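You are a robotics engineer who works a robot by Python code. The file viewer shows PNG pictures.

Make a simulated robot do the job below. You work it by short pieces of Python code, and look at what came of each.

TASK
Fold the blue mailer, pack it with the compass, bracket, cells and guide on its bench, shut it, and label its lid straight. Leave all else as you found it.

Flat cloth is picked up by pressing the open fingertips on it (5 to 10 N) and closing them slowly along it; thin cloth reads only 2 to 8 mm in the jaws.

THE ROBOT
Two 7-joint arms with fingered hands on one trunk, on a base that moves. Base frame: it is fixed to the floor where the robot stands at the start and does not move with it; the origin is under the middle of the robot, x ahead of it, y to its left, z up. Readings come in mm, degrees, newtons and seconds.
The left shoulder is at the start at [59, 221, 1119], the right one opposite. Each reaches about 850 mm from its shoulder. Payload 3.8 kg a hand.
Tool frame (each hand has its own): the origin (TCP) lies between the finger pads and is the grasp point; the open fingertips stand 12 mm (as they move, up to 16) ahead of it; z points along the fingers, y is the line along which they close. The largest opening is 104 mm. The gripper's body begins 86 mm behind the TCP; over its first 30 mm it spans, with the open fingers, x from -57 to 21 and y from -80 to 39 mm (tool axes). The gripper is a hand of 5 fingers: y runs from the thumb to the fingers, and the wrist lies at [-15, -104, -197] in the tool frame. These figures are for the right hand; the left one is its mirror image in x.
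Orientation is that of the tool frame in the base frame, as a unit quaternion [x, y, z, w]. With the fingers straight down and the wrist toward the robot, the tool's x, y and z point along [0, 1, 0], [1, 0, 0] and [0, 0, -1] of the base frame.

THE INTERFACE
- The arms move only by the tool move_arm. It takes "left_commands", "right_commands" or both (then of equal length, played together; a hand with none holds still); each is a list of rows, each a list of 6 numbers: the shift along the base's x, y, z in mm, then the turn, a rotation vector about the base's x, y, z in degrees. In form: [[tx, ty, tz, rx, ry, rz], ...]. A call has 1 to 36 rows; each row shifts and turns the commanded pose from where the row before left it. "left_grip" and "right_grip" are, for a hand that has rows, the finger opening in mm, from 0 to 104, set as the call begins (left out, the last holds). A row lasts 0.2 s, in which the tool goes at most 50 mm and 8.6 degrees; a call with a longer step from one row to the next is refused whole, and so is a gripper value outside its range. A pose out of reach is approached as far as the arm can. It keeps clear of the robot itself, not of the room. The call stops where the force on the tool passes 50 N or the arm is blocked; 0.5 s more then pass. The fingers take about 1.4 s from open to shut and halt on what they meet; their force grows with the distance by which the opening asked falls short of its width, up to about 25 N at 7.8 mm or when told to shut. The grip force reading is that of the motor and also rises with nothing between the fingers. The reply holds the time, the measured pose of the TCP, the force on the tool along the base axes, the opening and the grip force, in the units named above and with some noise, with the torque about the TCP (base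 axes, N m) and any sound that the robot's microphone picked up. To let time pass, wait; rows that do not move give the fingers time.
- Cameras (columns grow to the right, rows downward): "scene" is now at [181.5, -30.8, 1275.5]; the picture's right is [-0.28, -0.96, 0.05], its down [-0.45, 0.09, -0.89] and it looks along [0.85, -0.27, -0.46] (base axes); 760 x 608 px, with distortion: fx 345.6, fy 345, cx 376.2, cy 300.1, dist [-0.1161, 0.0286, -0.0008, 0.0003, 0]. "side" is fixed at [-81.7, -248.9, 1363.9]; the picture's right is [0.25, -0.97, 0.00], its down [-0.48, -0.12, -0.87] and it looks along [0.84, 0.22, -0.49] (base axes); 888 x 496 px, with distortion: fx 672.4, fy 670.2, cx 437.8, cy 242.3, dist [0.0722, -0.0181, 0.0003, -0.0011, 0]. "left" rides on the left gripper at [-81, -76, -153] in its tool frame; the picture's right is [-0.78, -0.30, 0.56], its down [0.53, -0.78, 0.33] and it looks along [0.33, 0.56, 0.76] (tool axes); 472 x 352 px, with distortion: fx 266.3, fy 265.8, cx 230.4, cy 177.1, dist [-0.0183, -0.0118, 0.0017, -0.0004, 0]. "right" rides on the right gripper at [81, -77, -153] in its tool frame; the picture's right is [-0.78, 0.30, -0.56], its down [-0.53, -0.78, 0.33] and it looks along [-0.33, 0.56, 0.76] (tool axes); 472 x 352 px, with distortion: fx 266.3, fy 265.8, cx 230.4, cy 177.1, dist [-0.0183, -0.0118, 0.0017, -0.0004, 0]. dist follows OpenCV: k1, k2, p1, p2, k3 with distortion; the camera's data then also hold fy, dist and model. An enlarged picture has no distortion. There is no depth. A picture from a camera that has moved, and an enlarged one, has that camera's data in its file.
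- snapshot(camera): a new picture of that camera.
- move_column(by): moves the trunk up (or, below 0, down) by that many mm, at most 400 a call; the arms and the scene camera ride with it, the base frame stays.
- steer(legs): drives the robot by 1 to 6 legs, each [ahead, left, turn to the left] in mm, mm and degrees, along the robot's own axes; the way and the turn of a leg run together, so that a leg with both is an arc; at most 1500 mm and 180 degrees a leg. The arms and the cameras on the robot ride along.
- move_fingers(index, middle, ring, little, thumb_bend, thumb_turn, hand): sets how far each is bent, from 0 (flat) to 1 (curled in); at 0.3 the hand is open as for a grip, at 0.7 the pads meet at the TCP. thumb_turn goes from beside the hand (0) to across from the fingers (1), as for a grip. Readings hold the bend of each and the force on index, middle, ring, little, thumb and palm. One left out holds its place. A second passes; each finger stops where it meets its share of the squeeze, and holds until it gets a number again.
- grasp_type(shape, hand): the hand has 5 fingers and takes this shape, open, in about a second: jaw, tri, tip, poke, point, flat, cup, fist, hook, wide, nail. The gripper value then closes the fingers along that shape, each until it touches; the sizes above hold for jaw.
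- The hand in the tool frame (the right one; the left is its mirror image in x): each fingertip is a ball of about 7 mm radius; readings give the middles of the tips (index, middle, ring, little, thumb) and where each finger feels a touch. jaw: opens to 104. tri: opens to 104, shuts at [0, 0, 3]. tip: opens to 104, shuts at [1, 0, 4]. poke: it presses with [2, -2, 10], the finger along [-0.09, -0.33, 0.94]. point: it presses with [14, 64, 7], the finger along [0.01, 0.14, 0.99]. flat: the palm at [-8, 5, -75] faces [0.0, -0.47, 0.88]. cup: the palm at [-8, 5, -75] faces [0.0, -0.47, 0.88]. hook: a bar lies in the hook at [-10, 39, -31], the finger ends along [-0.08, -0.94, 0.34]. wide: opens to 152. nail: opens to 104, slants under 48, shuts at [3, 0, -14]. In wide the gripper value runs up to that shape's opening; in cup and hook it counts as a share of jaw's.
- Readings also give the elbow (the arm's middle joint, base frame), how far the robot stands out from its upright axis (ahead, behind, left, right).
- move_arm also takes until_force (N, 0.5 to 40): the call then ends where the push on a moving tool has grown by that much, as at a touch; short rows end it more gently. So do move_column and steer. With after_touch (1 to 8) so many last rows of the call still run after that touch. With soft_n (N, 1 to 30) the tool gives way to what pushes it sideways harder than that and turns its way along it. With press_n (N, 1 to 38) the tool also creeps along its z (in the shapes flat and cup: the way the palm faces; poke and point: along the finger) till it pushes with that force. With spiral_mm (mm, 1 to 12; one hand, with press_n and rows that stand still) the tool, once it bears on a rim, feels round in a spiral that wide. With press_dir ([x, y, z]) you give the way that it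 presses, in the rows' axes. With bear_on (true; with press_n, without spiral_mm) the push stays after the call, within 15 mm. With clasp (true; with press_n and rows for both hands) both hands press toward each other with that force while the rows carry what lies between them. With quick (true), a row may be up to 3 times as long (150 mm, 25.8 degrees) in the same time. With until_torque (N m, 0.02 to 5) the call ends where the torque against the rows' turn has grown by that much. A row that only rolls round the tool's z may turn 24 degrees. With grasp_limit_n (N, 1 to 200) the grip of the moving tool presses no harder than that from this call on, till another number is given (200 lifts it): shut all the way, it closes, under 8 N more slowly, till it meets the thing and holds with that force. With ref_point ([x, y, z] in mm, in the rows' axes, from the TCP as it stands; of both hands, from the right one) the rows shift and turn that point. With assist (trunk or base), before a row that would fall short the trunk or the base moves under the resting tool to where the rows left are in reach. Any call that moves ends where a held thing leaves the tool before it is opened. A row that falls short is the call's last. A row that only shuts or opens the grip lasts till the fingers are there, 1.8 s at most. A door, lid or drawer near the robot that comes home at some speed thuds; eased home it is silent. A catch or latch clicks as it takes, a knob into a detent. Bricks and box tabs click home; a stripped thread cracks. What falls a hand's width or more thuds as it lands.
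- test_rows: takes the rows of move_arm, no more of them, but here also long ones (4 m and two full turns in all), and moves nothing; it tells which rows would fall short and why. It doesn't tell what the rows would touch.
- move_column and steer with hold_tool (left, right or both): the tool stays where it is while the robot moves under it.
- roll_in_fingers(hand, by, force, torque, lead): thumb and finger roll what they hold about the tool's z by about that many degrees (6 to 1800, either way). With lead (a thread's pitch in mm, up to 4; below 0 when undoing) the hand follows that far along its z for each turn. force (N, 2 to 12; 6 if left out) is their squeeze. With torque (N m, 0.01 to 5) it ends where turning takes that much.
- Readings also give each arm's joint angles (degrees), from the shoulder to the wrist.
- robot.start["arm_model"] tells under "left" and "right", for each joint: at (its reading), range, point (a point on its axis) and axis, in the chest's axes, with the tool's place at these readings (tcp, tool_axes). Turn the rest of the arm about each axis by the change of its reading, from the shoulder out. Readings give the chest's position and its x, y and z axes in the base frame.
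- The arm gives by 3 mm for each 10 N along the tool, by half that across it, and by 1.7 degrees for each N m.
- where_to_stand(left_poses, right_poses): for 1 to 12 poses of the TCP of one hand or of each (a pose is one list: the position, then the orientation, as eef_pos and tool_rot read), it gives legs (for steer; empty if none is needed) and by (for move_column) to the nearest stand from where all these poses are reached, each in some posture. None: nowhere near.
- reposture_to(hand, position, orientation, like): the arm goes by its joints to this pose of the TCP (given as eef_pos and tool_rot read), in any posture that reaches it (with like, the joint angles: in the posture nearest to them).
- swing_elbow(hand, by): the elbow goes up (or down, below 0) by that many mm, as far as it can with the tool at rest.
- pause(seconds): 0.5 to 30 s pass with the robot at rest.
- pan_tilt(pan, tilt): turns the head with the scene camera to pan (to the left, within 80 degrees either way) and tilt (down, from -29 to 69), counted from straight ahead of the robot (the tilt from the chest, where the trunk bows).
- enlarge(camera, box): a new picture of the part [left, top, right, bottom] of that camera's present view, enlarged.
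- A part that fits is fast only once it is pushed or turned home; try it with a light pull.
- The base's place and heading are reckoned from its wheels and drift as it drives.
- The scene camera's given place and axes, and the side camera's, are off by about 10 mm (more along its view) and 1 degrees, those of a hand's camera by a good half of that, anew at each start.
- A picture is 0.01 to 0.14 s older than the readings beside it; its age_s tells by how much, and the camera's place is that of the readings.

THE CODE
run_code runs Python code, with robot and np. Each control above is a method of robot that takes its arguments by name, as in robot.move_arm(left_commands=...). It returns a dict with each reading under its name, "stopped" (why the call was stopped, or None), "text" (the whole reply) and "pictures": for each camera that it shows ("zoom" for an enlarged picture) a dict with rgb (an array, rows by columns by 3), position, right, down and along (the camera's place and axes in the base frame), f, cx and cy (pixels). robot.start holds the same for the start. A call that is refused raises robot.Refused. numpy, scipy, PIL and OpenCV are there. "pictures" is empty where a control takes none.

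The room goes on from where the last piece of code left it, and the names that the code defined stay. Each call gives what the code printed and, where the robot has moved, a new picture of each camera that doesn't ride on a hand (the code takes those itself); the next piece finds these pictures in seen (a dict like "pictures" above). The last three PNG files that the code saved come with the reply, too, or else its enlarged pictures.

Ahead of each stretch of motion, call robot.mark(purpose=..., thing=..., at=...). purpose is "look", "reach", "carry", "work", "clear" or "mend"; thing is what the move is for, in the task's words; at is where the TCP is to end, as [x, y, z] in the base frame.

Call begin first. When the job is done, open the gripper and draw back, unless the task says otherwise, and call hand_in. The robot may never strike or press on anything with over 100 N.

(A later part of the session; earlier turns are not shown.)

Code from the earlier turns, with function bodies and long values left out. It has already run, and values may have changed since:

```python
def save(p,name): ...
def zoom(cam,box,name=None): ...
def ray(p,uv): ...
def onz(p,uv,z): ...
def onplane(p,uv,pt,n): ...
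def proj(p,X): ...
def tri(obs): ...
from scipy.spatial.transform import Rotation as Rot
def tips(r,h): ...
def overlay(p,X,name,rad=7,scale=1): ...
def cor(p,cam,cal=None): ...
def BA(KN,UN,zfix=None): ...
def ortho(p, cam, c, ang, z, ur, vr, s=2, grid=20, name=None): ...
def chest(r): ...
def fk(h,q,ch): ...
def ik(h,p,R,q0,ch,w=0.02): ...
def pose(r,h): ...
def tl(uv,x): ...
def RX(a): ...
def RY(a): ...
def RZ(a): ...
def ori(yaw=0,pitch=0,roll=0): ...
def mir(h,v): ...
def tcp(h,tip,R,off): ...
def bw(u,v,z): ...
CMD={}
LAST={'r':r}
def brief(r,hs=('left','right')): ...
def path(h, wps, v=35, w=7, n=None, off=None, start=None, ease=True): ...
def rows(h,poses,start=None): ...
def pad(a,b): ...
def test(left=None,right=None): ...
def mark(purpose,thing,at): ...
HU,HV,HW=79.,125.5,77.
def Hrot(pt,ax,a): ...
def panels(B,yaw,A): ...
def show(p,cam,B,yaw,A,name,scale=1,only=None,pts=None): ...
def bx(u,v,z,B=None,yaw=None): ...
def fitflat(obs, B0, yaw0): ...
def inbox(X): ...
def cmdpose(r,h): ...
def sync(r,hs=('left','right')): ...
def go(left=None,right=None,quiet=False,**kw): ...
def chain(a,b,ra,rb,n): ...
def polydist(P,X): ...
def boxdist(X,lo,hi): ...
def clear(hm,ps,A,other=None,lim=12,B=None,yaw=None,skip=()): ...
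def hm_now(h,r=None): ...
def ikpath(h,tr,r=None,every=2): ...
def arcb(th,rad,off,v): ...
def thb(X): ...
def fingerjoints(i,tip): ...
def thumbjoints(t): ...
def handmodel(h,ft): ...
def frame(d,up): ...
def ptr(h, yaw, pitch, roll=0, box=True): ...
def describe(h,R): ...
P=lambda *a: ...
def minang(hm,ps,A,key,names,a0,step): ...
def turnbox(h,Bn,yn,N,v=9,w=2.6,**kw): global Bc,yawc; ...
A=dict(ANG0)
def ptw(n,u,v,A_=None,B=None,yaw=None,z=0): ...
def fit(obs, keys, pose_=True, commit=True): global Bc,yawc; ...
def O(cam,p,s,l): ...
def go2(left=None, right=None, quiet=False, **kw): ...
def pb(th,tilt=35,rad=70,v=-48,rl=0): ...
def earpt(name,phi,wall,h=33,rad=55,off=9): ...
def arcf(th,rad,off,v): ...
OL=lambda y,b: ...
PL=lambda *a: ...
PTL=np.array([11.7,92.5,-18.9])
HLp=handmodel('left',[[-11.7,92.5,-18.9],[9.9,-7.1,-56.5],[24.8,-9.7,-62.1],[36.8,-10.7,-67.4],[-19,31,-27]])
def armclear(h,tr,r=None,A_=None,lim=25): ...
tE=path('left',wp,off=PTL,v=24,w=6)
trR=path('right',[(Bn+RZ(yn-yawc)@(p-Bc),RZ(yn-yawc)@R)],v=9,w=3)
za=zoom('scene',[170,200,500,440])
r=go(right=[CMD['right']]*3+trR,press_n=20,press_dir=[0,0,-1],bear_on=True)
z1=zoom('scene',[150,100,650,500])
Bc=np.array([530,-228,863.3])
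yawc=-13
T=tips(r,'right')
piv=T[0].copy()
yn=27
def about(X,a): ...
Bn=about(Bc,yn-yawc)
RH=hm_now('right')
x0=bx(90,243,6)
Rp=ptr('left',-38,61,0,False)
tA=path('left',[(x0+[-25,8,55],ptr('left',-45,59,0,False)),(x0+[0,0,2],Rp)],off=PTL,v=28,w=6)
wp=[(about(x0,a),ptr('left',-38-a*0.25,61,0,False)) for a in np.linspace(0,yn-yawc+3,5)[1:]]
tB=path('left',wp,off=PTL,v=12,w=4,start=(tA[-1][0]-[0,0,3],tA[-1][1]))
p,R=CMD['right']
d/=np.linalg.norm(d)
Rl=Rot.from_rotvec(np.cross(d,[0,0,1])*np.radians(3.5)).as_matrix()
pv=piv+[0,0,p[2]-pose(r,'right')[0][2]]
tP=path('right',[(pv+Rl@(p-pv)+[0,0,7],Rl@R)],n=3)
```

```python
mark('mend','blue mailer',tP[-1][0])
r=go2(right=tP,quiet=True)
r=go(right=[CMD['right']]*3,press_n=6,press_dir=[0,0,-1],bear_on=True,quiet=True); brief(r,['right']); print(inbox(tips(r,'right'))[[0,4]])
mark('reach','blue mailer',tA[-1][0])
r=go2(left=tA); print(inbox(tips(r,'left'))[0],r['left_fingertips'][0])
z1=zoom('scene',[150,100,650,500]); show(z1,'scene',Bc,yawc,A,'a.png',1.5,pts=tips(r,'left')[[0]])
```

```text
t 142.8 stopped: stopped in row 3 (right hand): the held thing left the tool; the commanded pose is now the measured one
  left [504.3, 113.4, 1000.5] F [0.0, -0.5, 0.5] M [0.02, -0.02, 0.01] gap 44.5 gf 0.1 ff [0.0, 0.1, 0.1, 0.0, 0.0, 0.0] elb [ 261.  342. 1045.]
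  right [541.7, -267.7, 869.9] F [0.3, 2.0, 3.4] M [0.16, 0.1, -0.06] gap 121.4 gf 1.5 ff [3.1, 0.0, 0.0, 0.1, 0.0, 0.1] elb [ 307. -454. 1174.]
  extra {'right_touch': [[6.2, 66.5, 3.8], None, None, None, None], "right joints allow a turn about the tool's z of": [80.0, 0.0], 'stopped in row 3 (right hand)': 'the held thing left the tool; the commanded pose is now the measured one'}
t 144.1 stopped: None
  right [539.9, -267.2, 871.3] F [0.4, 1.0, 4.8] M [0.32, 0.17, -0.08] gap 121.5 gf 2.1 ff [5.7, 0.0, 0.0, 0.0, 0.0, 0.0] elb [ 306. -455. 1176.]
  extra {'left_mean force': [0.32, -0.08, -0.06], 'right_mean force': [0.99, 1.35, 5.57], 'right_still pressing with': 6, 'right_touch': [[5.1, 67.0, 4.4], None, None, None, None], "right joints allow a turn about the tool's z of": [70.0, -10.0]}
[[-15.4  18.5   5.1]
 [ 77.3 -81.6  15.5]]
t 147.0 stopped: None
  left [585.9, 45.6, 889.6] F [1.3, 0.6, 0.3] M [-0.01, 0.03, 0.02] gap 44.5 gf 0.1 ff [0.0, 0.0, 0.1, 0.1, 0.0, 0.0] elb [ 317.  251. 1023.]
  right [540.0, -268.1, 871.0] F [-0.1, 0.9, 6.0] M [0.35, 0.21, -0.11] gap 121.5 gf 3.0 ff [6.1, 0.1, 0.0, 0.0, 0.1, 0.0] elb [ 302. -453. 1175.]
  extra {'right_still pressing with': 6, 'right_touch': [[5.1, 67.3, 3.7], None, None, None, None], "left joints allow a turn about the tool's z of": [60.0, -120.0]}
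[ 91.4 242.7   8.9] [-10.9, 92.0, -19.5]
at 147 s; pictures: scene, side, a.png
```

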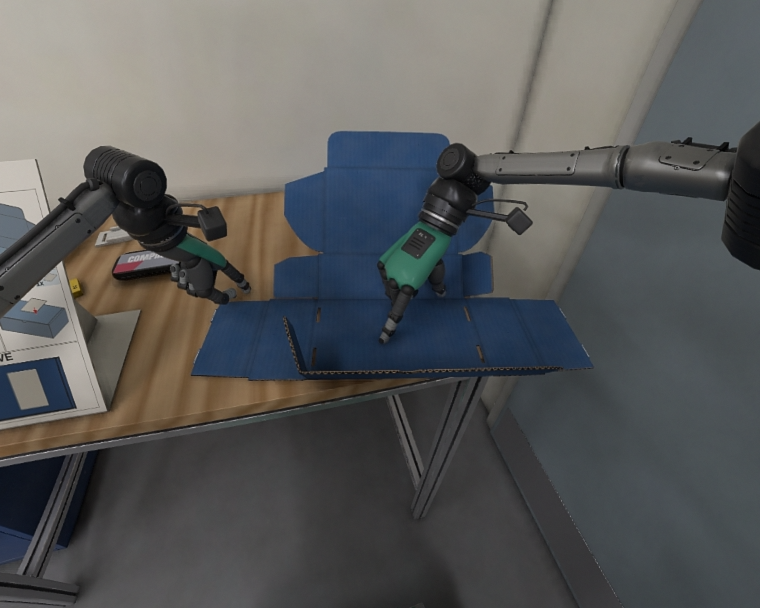

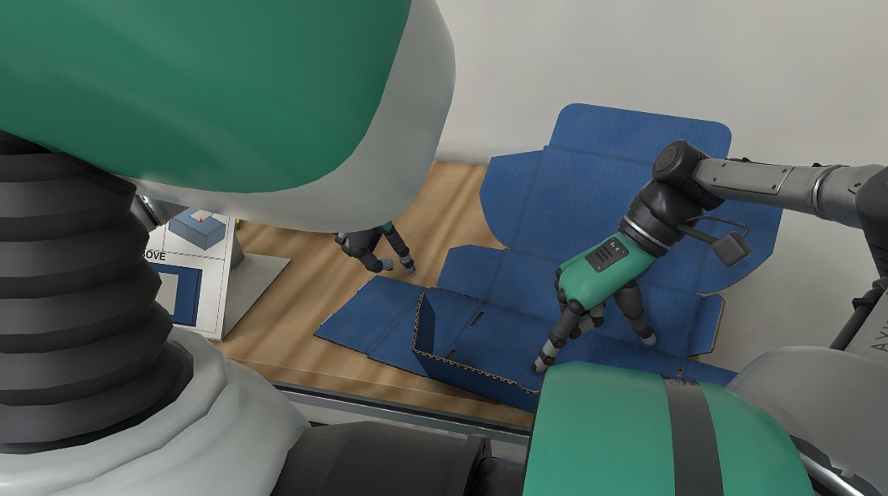

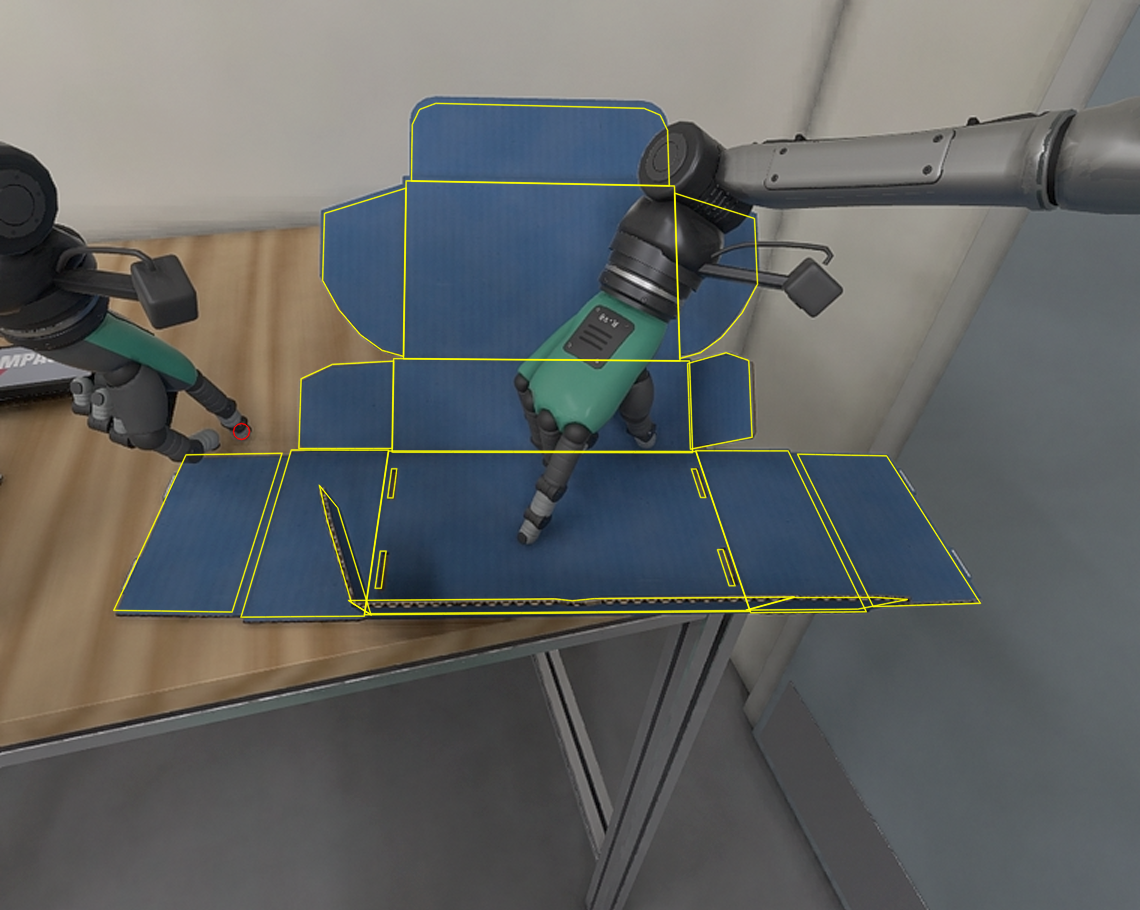

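```python
A['back']=43
piv=tips(r,'right')[0]; sync(r,['left'])
r=go(left=[CMD['left']]*3,press_n=3,press_dir=[0,0,-1],quiet=True); brief(r,['left']); print(inbox(tips(r,'left'))[0])
x0=CMD['left'][0]+CMD['left'][1]@mir('left',PTL)
wp=[(about(x0,a),ptr('left',-38-a*0.25,61,0,False)) for a in np.linspace(0,yn-yawc+4,5)[1:]]
tB=path('left',wp,off=PTL,v=12,w=4)
mark('work','blue mailer',tB[-1][0])
r=go(left=tB,press_n=3,press_dir=[0,0,-1])
Bc=about(Bc,yn-yawc); yawc=yn; print(inbox(tips(r,'left'))[0],inbox(tips(r,'right'))[[0,4]])
z1=zoom('scene',[120,100,620,520]); show(z1,'scene',Bc,yawc,A,'a.png',1.5,pts=tips(r,'left')[[0]])
```

```text
left off by [-0.7  0.7 -3.3]
t 148.0 stopped: None
  left [585.2, 46.3, 886.3] F [0.2, -0.2, -0.1] M [0.0, -0.01, -0.02] gap 44.5 gf 0.1 ff [0.0, 0.0, 0.1, 0.0, 0.0, 0.0] elb [ 311.  247. 1025.]
  extra {'left_mean force': [-0.21, -0.04, -0.05], 'right_mean force': [1.02, 1.07, 6.03], 'right_still pressing with': 6, 'right_touch': [[5.2, 67.4, 4.4], None, None, None, None], "left joints allow a turn about the tool's z of": [60.0, -120.0]}
[ 90.5 243.2   5.6]
left off by [ 0.4  1.  -6.6]
t 152.2 stopped: None
  left [421.7, 109.8, 879.7] F [-0.1, -0.7, 0.3] M [0.02, -0.05, 0.03] gap 48.8 gf 0.6 ff [0.2, 0.0, 0.0, 0.0, 0.0, 0.0] elb [ 207.  369. 1012.]
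  right [539.9, -269.7, 871.3] F [-1.2, -0.4, 5.5] M [0.34, 0.22, 0.1] gap 120.8 gf 2.9 ff [6.0, 0.0, 0.0, 0.1, 0.0, 0.0] elb [ 302. -453. 1175.]
  extra {'right_still pressing with': 6, 'right_touch': [[7.0, 65.9, 4.5], None, None, None, None], "left joints allow a turn about the tool's z of": [180.0, -160.0]}
[ 81.2 245.3   3.5] [[ -18.4   15.8    3.8]
 [  -7.6 -119.9   15.5]]
at 152 s; pictures: scene, side, a.png
```

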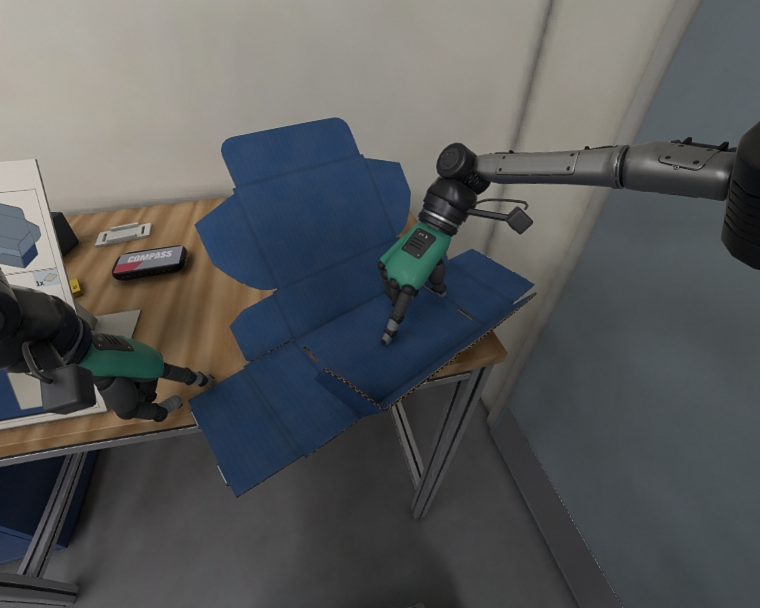

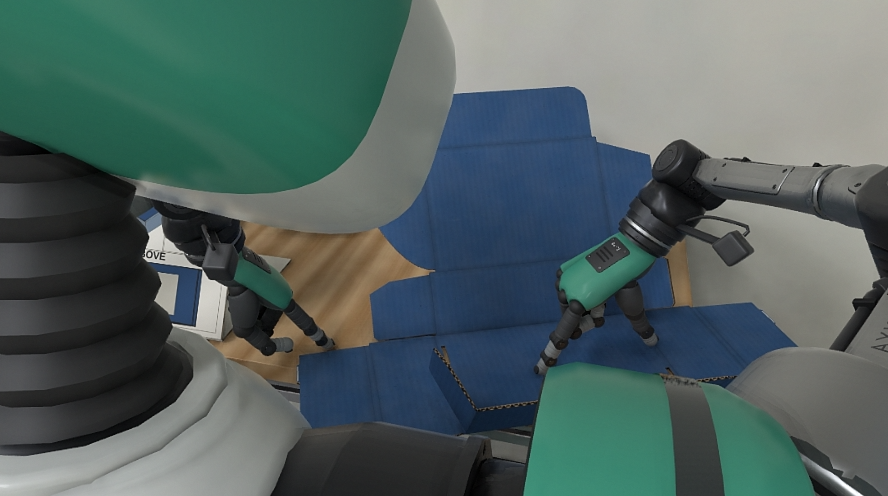

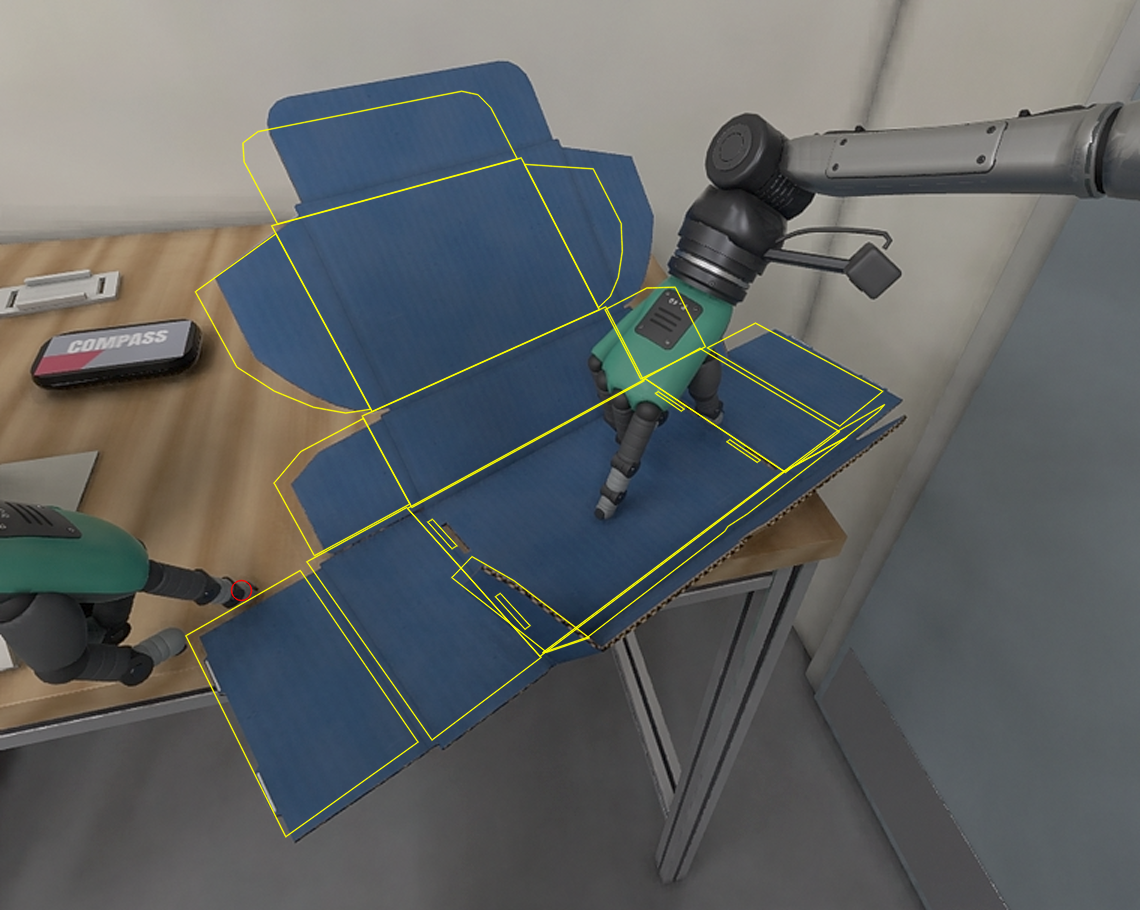

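```python
fit(O('scene',z1,1.5,[(456,538,'base',42,119),(199,638,'il',74,284),(295,840,'il',-74,284),(776,331,'ir',74,-284),(902,400,'ir',-74,-284),(295,205,'lid',309.5,114.5),(558,140,'lid',309.5,-114.5),(216,279,'wl',280,182),(632,155,'wr',280,-182),(600,648,'front',-156,122.5),(905,416,'efr',-139,-197),(291,483,'ebl',139,197),(387,409,'back',156,114.5),(465,580,'efl',-139,197)])+O('side',seen['side'],1,[(299,355,'il',74,284),(751,302,'ir',74,-284),(596,137,'lid',309.5,-114.5),(649,154,'wr',280,-182),(370,295,'ebl',139,197),(434,271,'back',156,114.5),(477,410,'front',-156,122.5),(434,349,'efl',-139,197)]),['front','back','lid','efl'])
T=tips(r,'right'); print(inbox(T)[[0,4]])
sync(r); p,R=CMD['right']; d=T[4]-T[0]; d[2]=0; d/=np.linalg.norm(d); Rl=Rot.from_rotvec(-np.cross(d,[0,0,1])*np.radians(3.6)).as_matrix()
pv=T[0]+[0,0,-2]
tP=path('right',[(pv+Rl@(p-pv),Rl@R)],n=3)
mark('work','blue mailer',tP[-1][0])
r=go(right=tP+[tP[-1]]*2,press_n=13,press_dir=[0,0,-1],bear_on=True,quiet=True); brief(r,['right']); print(inbox(tips(r,'right'))[[0,4]])
```

```text
fit [ 515.3 -230.6  863.3] 25.4 {'front': np.float64(60.2), 'back': np.float64(50.1), 'lid': np.float64(3.0), 'efl': np.float64(64.3)} res [-0.7 -0.5 -0.5 -1.9 -0.6  0.3 -1.6 -2.1  1.2  0.7  1.5  0.6  1.6  0.3 -0.1 -1.3 -0.1  1.5 -0.2 -0.5  0.2 -1.  -0.6 -0.3  2.4  1.7  5.6 -2.9 -0.7
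  0.6 -0.8 -0.7 -1.   0.1 -0.4  0.7 -1.8 -1.2  1.   2.1 -0.9 -0.5 -4.8  2.3]
[[  -6.    19.7    3.8]
 [   8.5 -115.6   15.5]]
t 153.7 stopped: None
  right [539.6, -269.4, 866.5] F [-0.5, -1.9, 11.7] M [0.28, 0.21, 0.12] gap 122.0 gf 5.8 ff [8.9, 0.0, 0.0, 0.1, 3.4, 0.0] elb [ 308. -453. 1166.]
  extra {'left_mean force': [1.06, -0.61, 3.67], 'left_touch': [[-9.9, 96.2, -16.9], None, None, None, None], 'right_mean force': [-1.16, -1.74, 11.62], 'right_still pressing with': 13, 'right_touch': [[7.9, 65.4, 4.2], None, None, None, [1.1, -71.1, 2.6]], "right joints allow a turn about the tool's z of": [80.0, 0.0]}
[[  -6.2   20.3    3.1]
 [   9.4 -115.2    5.4]]
at 154 s; pictures: scene, side
```

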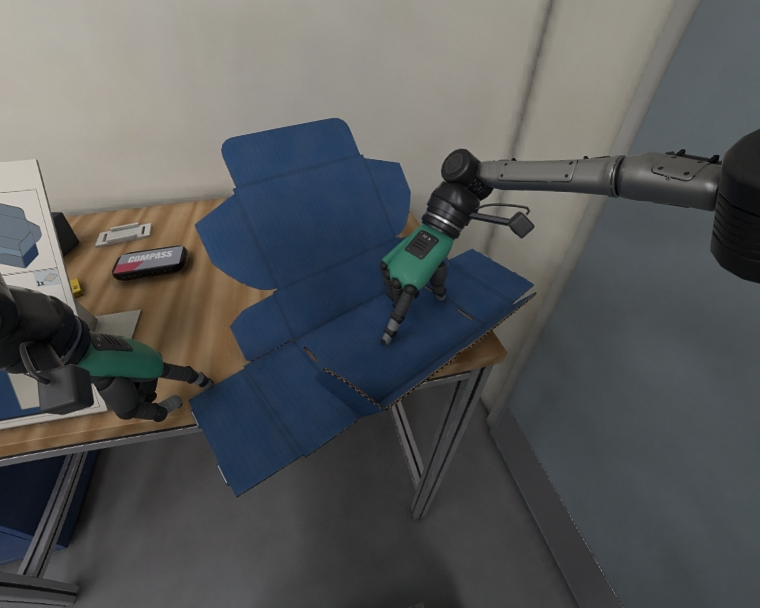

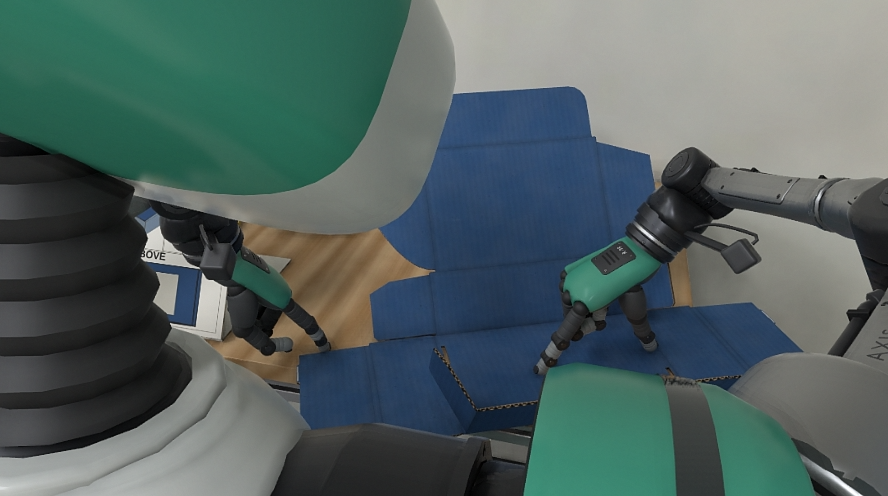

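```python
A.update(back=52,lid=0); sync(r); RH=hm_now('right')
t0=CMD['left'][0]+CMD['left'][1]@mir('left',PTL); print(inbox(t0),describe('left',CMD['left'][1]))
wpa=[(t0+[6,0,20],PL(-76,56,0)),(bx(128,215,30),PL(-88,38,0)),(earpt('ebl',0,52,55,58,20),PL(-94,31,0))]
wp=[(earpt('ebl',10,56,48),PL(-95,31,0)),(earpt('ebl',42,60,36),PL(-94,34,0)),(earpt('ebl',75,56,26),PL(-90,36,0)),(earpt('ebl',105,51,20),PL(-86,38,0)),(earpt('ebl',130,47,19),PL(-82,39,0))]
tA=path('left',wpa,off=PTL,v=20,w=6); tE=path('left',wp,off=PTL,v=12,w=4,start=tA[-1]); a=0
for i,ps in enumerate(tA): print(i,np.round(inbox(ps[0]+ps[1]@mir('left',PTL))),clear(HLp,ps,A,RH,lim=18))
for i,ps in enumerate(tE):
    wl=np.interp(a,[0,10,42,75,105,130],[52,56,60,56,51,47]); a=minang(HLp,ps,{**A,'back':wl},'ebl',['ebl'],a+(5 if i>2 else 0),1)
    print(i,np.round(inbox(ps[0]+ps[1]@mir('left',PTL))),'ear',a,clear(HLp,ps,{**A,'back':wl,'ebl':a},RH,lim=18))
test(left=tA+tE); armclear('left',tA+tE)
```

```text
[ 80.6 256.4  -0.8] [-74.  61.   0.]
0 [ 82. 256.   8.] il:indexD3 table:indexD4
1 [ 88. 253.  20.] il:indexD17 table:indexD16
2 [100. 245.  25.] 
3 [113. 234.  28.] board:littleM11
4 [124. 221.  30.] board:palm5
5 [130. 206.  30.] ebl:indexD12 board:palm-7
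6 [130. 189.  30.] ebl:indexM4 table:thumb17 board:palm-12
7 [129. 180.  30.] ebl:indexM2 table:thumb15 board:wrist-9
0 [124. 180.  32.] ear 3 ebl:indexM1 table:thumb17 board:wrist-5
1 [115. 180.  36.] ear 10 ebl:indexM1 board:palm2
2 [104. 178.  39.] ear 17 ebl:indexM1 board:palm12
3 [ 92. 176.  41.] ear 25 ebl:indexM1
4 [ 81. 174.  43.] ear 33 ebl:indexM1
5 [ 71. 169.  45.] ear 43 ebl:indexD1
6 [ 63. 161.  47.] ear 54 ebl:indexD0
7 [ 55. 152.  48.] ear 67 ebl:indexD1
8 [ 50. 142.  49.] ear 79 ebl:indexD1
9 [ 48. 130.  49.] ear 91 ebl:indexD0
10 [ 48. 119.  49.] ear 103 ebl:indexD0
11 [ 51. 107.  48.] ear 115 ebl:indexD0
12 [54. 98. 46.] ear 125 ebl:indexD0
13 [57. 94. 45.] ear 130 ebl:indexD0
22 rows: every row is in reach
left fingertips at the last pose, as now bent (base frame): [[530.0, -123.0, 911.0], [481.0, -33.0, 948.0], [491.0, -23.0, 955.0], [503.0, -11.0, 960.0], [483.0, -86.0, 924.0]]
arm []
at 154 s; pictures: scene, side
```

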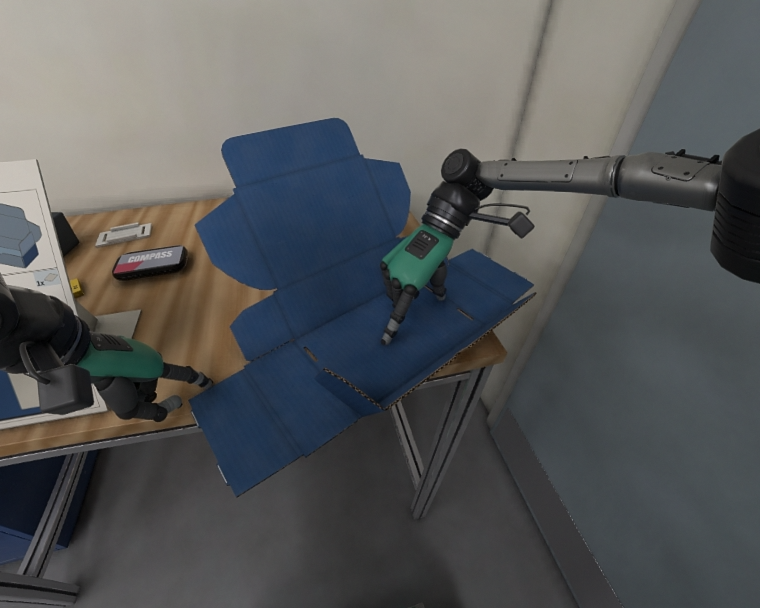

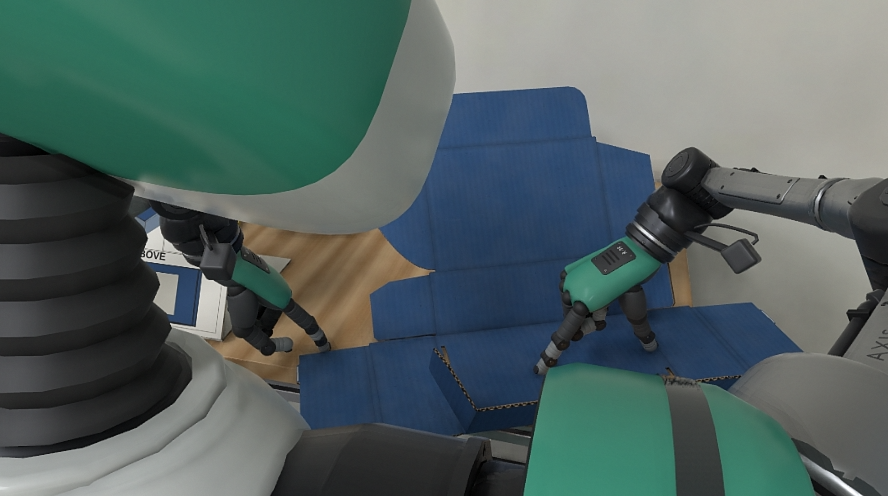

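```python
wpa=[(t0+[6,0,20],PL(-73,56,0)),(bx(128,212,28),PL(-76,40,0)),(earpt('ebl',0,52,54,56,25),PL(-78,35,0))]
wp=[(earpt('ebl',12,56,47,55,12),PL(-82,34,0)),(earpt('ebl',42,60,36),PL(-87,35,0)),(earpt('ebl',75,56,26),PL(-87,36,0)),(earpt('ebl',105,51,20),PL(-85,38,0)),(earpt('ebl',130,47,19),PL(-82,39,0))]
tA=path('left',wpa,off=PTL,v=20,w=6); tE=path('left',wp,off=PTL,v=12,w=4,start=tA[-1]); a=0
for i,ps in enumerate(tA): print(i,np.round(inbox(ps[0]+ps[1]@mir('left',PTL))),clear(HLp,ps,A,RH,lim=18))
for i,ps in enumerate(tE):
    wl=np.interp(a,[0,10,42,75,105,130],[52,56,60,56,51,47]); a=minang(HLp,ps,{**A,'back':wl},'ebl',['ebl'],a+(5 if i>2 else 0),1)
    print(i,np.round(inbox(ps[0]+ps[1]@mir('left',PTL))),'ear',a,clear(HLp,ps,{**A,'back':wl,'ebl':a},RH,lim=18))
test(left=tA+tE); armclear('left',tA+tE)
```

```text
0 [ 82. 256.   7.] il:indexD3 table:indexD3
1 [ 87. 253.  20.] il:indexD16 table:indexD16
2 [ 99. 244.  24.] 
3 [112. 232.  27.] 
4 [124. 218.  28.] 
5 [131. 202.  28.] ebl:indexD9
6 [132. 187.  27.] ebl:indexM3
7 [132. 178.  26.] ebl:indexM0 table:thumb17
0 [128. 179.  28.] ear 3 ebl:indexM0
1 [119. 179.  32.] ear 10 ebl:indexM1
2 [109. 179.  36.] ear 16 ebl:indexM1
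3 [ 98. 178.  39.] ear 23 ebl:indexM1
4 [ 87. 176.  42.] ear 30 ebl:indexM1
5 [ 77. 173.  44.] ear 37 ebl:indexM1
6 [ 68. 167.  45.] ear 46 ebl:indexD0
7 [ 60. 159.  47.] ear 58 ebl:indexD1
8 [ 54. 150.  48.] ear 70 ebl:indexD1
9 [ 49. 140.  49.] ear 81 ebl:indexD0
10 [ 48. 129.  49.] ear 93 ebl:indexD1
11 [ 48. 118.  49.] ear 105 ebl:indexD1
12 [ 51. 107.  48.] ear 116 ebl:indexD1
13 [54. 98. 46.] ear 125 ebl:indexD0
14 [57. 94. 45.] ear 130 ebl:indexD0
23 rows: every row is in reach
left fingertips at the last pose, as now bent (base frame): [[530.0, -122.0, 911.0], [481.0, -33.0, 948.0], [492.0, -23.0, 955.0], [503.0, -11.0, 960.0], [483.0, -86.0, 924.0]]
arm []
at 154 s; pictures: scene, side
```

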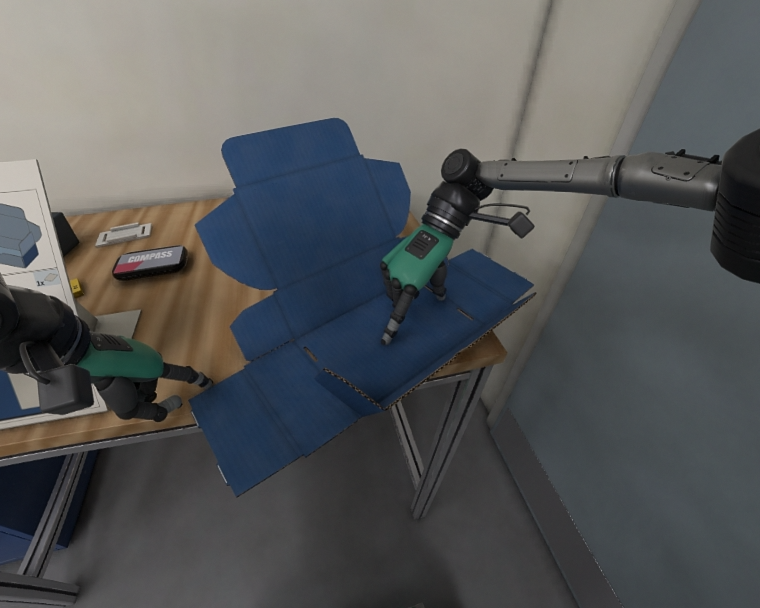

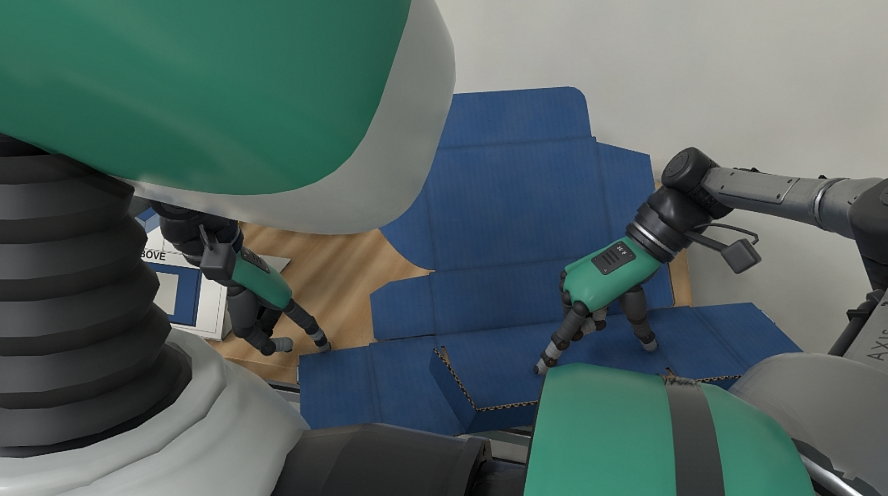

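```python
mark('work','blue mailer',tE[-1][0])
r=go2(left=tA+tE+[tE[-1]]); print(inbox(tips(r,'left'))[0],r['left_fingertips'][0])
z1=zoom('scene',[150,170,480,440]); show(z1,'scene',Bc,yawc,{**A,'back':47,'ebl':128},'a.png',1.3,pts=tips(r,'left')[:1])
```

```text
t 159.9 stopped: None
  left [480.9, -41.4, 890.5] F [-1.4, -0.4, 0.1] M [-0.05, -0.02, -0.02] gap 42.0 gf 0.1 ff [0.5, 0.0, 0.0, 0.1, 0.0, 0.0] elb [255. 301. 975.]
  right [540.1, -269.2, 866.4] F [-1.0, -1.8, 13.3] M [0.23, 0.26, 0.08] gap 122.0 gf 6.7 ff [9.5, 0.1, 0.1, 0.1, 4.1, 0.1] elb [ 305. -450. 1164.]
  extra {'left_touch': [[-12.3, 98.6, -15.6], None, None, None, None], 'right_still pressing with': 13, 'right_touch': [[7.9, 67.0, 3.5], None, None, None, [1.5, -70.8, 2.3]], "left joints allow a turn about the tool's z of": [180.0, -70.0]}
[53.8 95.3 42.2] [-14.8, 89.0, -16.4]
at 161 s; pictures: scene, side, a.png
```

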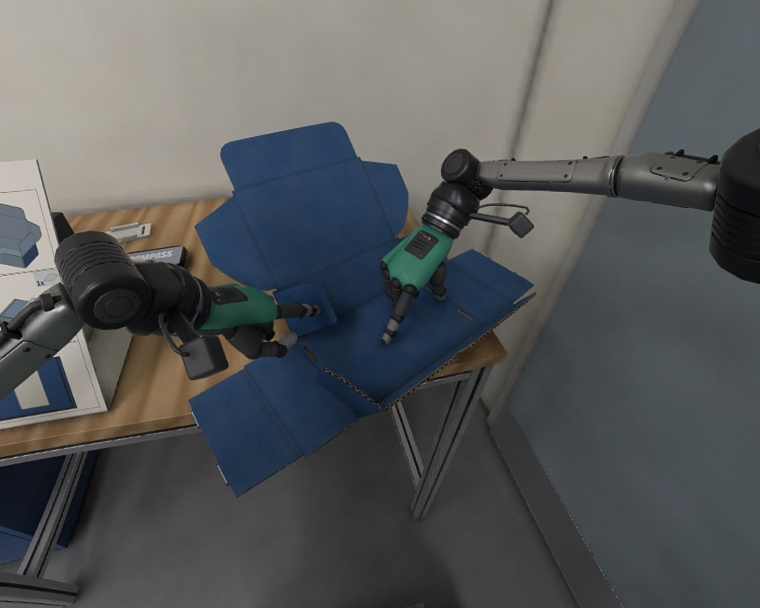

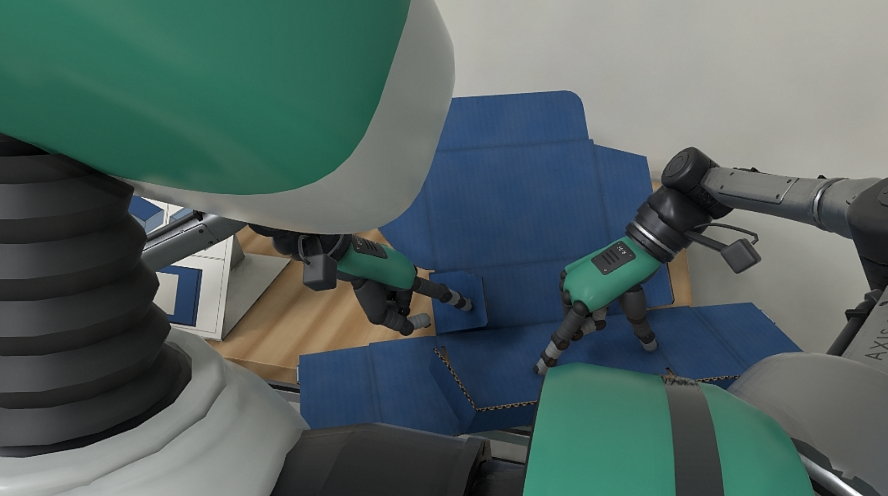

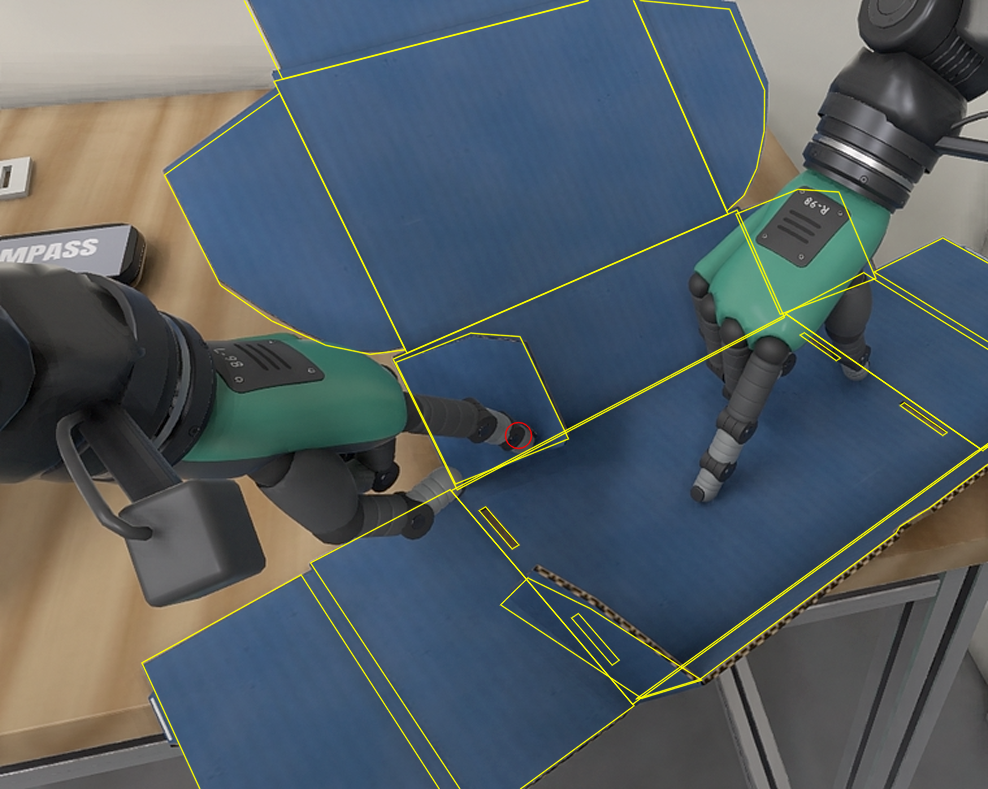

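```python
S={c:robot.snapshot(camera=c)['pictures'][c] for c in ['scene','side','left','right']}
from PIL import Image
save(S['scene'],'sc.png'); save(S['side'],'sd.png')
Image.fromarray(np.hstack([S['left']['rgb'],S['right']['rgb']])).resize((1888,704)).save('hands.png')
```

```text
at 161 s; pictures: sc.png, sd.png, hands.png
```

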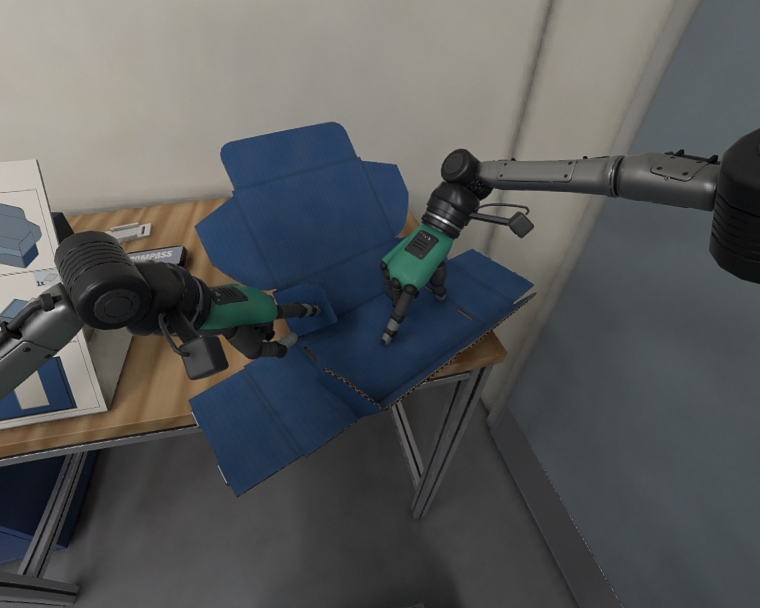

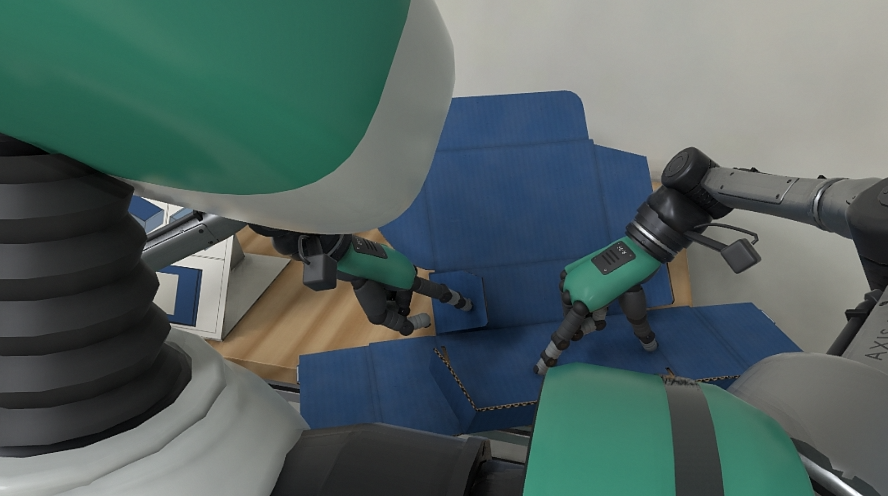

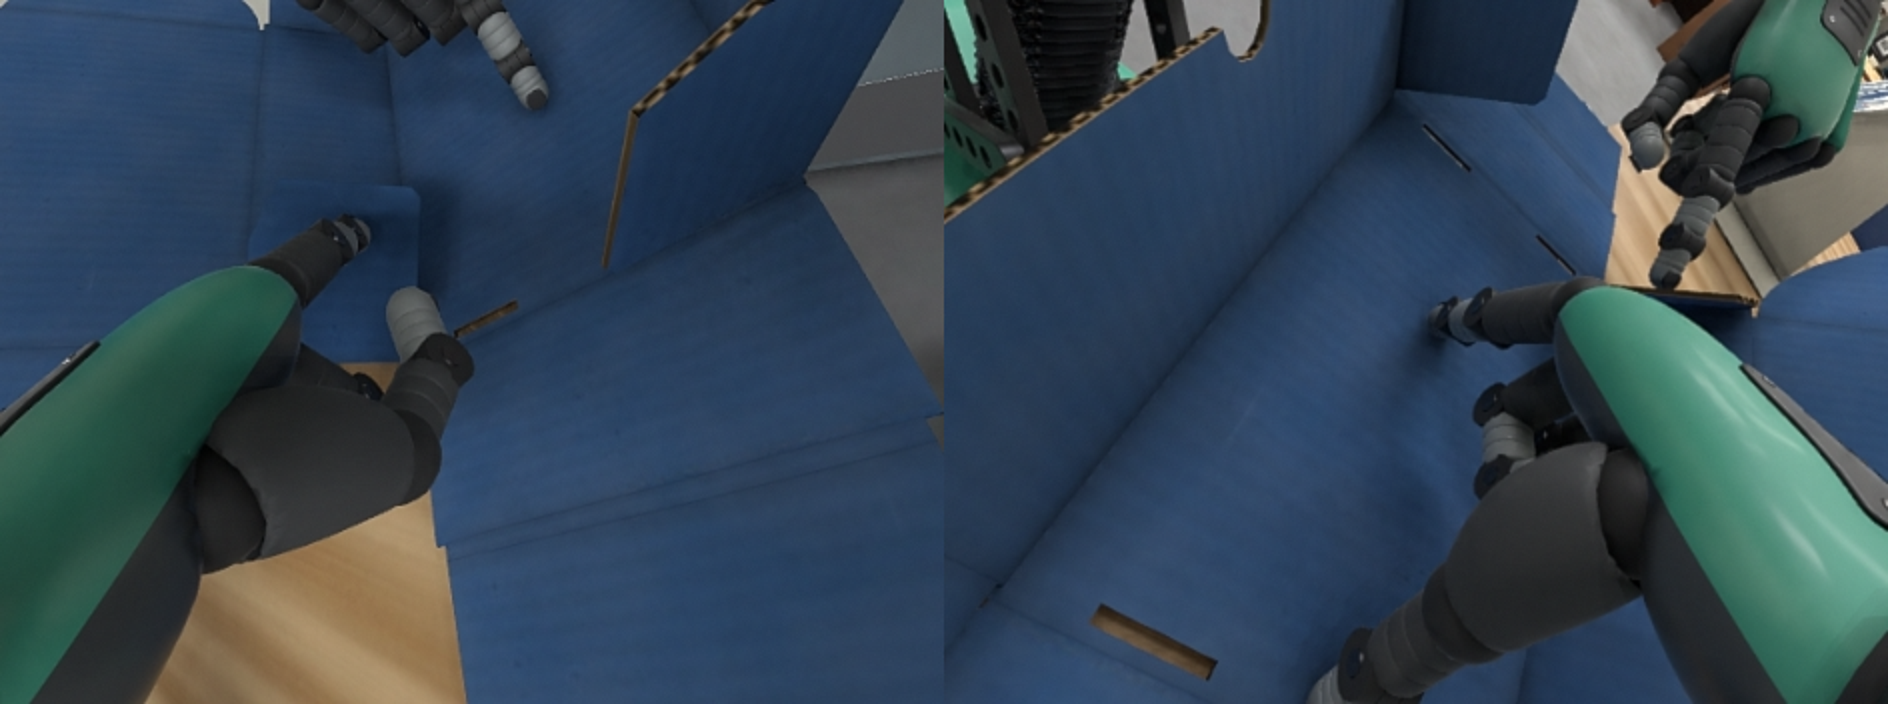

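```python
r=LAST['r']; sync(r,['left'])
print(describe('left',CMD['left'][1]), inbox(tips(r,'left')[0]))
def sarc(sg,u,rad=68,off=8.5,s=1):
    a=np.radians(sg); return bx(u,s*(HV+rad*np.cos(a)+off*np.sin(a)),-1.5+rad*np.sin(a)-off*np.cos(a))
A['ebl']=66
w1=[(earpt('ebl',95,A['back']),PL(-76,36)),(bx(22,165,52),PL(-70,32)),(bx(-50,222,50),PL(-55,20)),(bx(-98,238,18),PL(-46,6)),(bx(-92,230,-15),PL(-44,-2)),(bx(-55,198,-15),PL(-44,-3))]
t1=path('left',w1,v=32,w=7,off=PTL)
for i,ps in enumerate(t1): print(i,np.round(inbox(ps[0]+ps[1]@mir('left',PTL))),clear(HLp,ps,A,hm_now('right'),lim=14))
sg=[5,20,40,60,80,95,104]
w2=[(sarc(a,-52+a*0.14),PL(-44-a*0.2,-3+a*0.14)) for a in sg]
t2=path('left',w2,v=14,w=5,off=PTL,start=t1[-1])
for i,ps in enumerate(t2):
    b=inbox(ps[0]+ps[1]@mir('left',PTL)); a=np.degrees(np.arctan2(b[2]+1.5,b[1]-HV))+7.1
    print(i,np.round(b),round(a),clear(HLp,ps,{**A,'sl':max(a,0),'efl':max(66,a+10),'ebl':max(66,a+10)},hm_now('right'),lim=14))
test(left=t1+t2); ikpath('left',t1+t2,every=4); armclear('left',t1+t2)
```

```text
[-82.  39.  -0.] [53.8 95.3 42.2]
0 [ 59. 104.  51.] ebl:thumbD1
1 [ 55. 128.  59.] ebl:indexM-2
2 [ 37. 151.  54.] ebl:indexD-7
3 [ 15. 171.  52.] 
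4 [ -7. 192.  51.] 
5 [-31. 210.  51.] 
6 [-54. 224.  50.] 
7 [-78. 233.  41.] 
8 [-96. 238.  25.] 
9 [-97. 236.   3.] il:indexD14
10 [-85. 223. -15.] il:indexD8
11 [-65. 207. -15.] sl:indexD5 il:indexM-1
12 [-55. 198. -15.] sl:indexD2 il:indexM-2
0 [-53. 196. -10.] 0 sl:indexD-4 il:indexM-7
1 [-51. 193.   1.] 10 sl:indexM-3 il:indexM-5
2 [-49. 192.  15.] 21 sl:indexD-1 il:indexM-2
3 [-47. 188.  28.] 32 sl:indexD-0 il:indexM1
4 [-46. 181.  39.] 44 sl:indexD-0 il:indexM4
5 [-44. 171.  49.] 55 efl:indexD14 sl:indexD-0 il:indexD6
6 [-43. 160.  57.] 66 sl:indexD-0 il:indexD8
7 [-41. 148.  63.] 78 sl:indexD-0 il:indexD9
8 [-40. 135.  66.] 89 sl:indexD-0 il:indexD10
9 [-38. 123.  67.] 99 sl:indexD-0 il:indexD10
10 [-37. 117.  67.] 104 sl:indexD-0 il:indexD10
24 rows: left hand would fall short: row 5, 6, 7, 8, 9 (row 5: joint 4 at its end (1 is at the shoulder); short by 33.0 mm and 5.0 degrees; the last pose is in reach with the trunk moved by 50.0 mm; with assist the robot looks for a place from which the rows are in reach)
left fingertips at the last pose, as now bent (base frame): [[437.0, -135.0, 938.0], [355.0, -64.0, 918.0], [360.0, -49.0, 923.0], [366.0, -34.0, 926.0], [377.0, -118.0, 918.0]]
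   0 [ 57.  40. -49. 120.  55. -77.  11.] 0.0 elb [246. 313. 974.]
   3 [ 46.  56. -49. 141.  44. -70.  32.] 6.3 elb [180. 374. 988.]
   4 [ 60.  60. -64. 141.  47. -66.  42.] 27.4 elb [ 194.  384. 1025.]
   5 [ 76.  58. -82. 141.  46. -67.  54.] 48.7 elb [ 222.  376. 1055.]
   6 [  98.   15. -120.  141.   22. -112.  111.] 62.6 elb [ 345.  195. 1096.]
   7 [ 116.  -20. -139.  141.   38. -112.  160.] 54.9 elb [ 321.   25. 1173.]
   8 [ 112.  -20. -144.  141.   32. -112.  164.] 47.9 elb [ 325.   27. 1155.]
   9 [ 111.  -20. -144.  141.   31. -112.  165.] 26.4 elb [ 325.   27. 1152.]
   10 [ 112.  -20. -144.  140.   31. -112.  165.] 26.4 elb [ 325.   27. 1153.]
   12 [  79.   23. -141.  132.  -36. -110.  120.] 0.0 elb [ 307.  242. 1003.]
   16 [  93.   26. -143.  141.  -29. -103.  121.] 7.4 elb [ 322.  256. 1065.]
   17 [  97.   24. -144.  141.  -26. -102.  123.] 16.2 elb [ 330.  244. 1084.]
   18 [ 101.   22. -144.  141.  -23.  -99.  125.] 23.6 elb [ 335.  236. 1104.]
   19 [ 107.   20. -144.  141.  -18.  -94.  127.] 29.7 elb [ 338.  228. 1132.]
   20 [ 115.   18. -144.  141.  -12.  -86.  130.] 33.4 elb [ 336.  219. 1170.]
   21 [ 121.   21. -143.  141.   -7.  -74.  130.] 31.6 elb [ 326.  230. 1201.]
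   22 [ 122.   26. -140.  141.   -4.  -66.  124.] 24.5 elb [ 316.  253. 1204.]
   23 [ 120.   30. -136.  141.   -3.  -63.  118.] 19.7 elb [ 311.  271. 1192.]
arm ['3: short6', '4: short27', '5: short49', '6: short63', '7: short55', '8: short48', '9: short26', '10: short26', '16: short7', '17: short16', '18: short24', '19: short30', '20: short33', '21: short32', '22: short24', '23: short20']
at 161 s; pictures: scene, side
```

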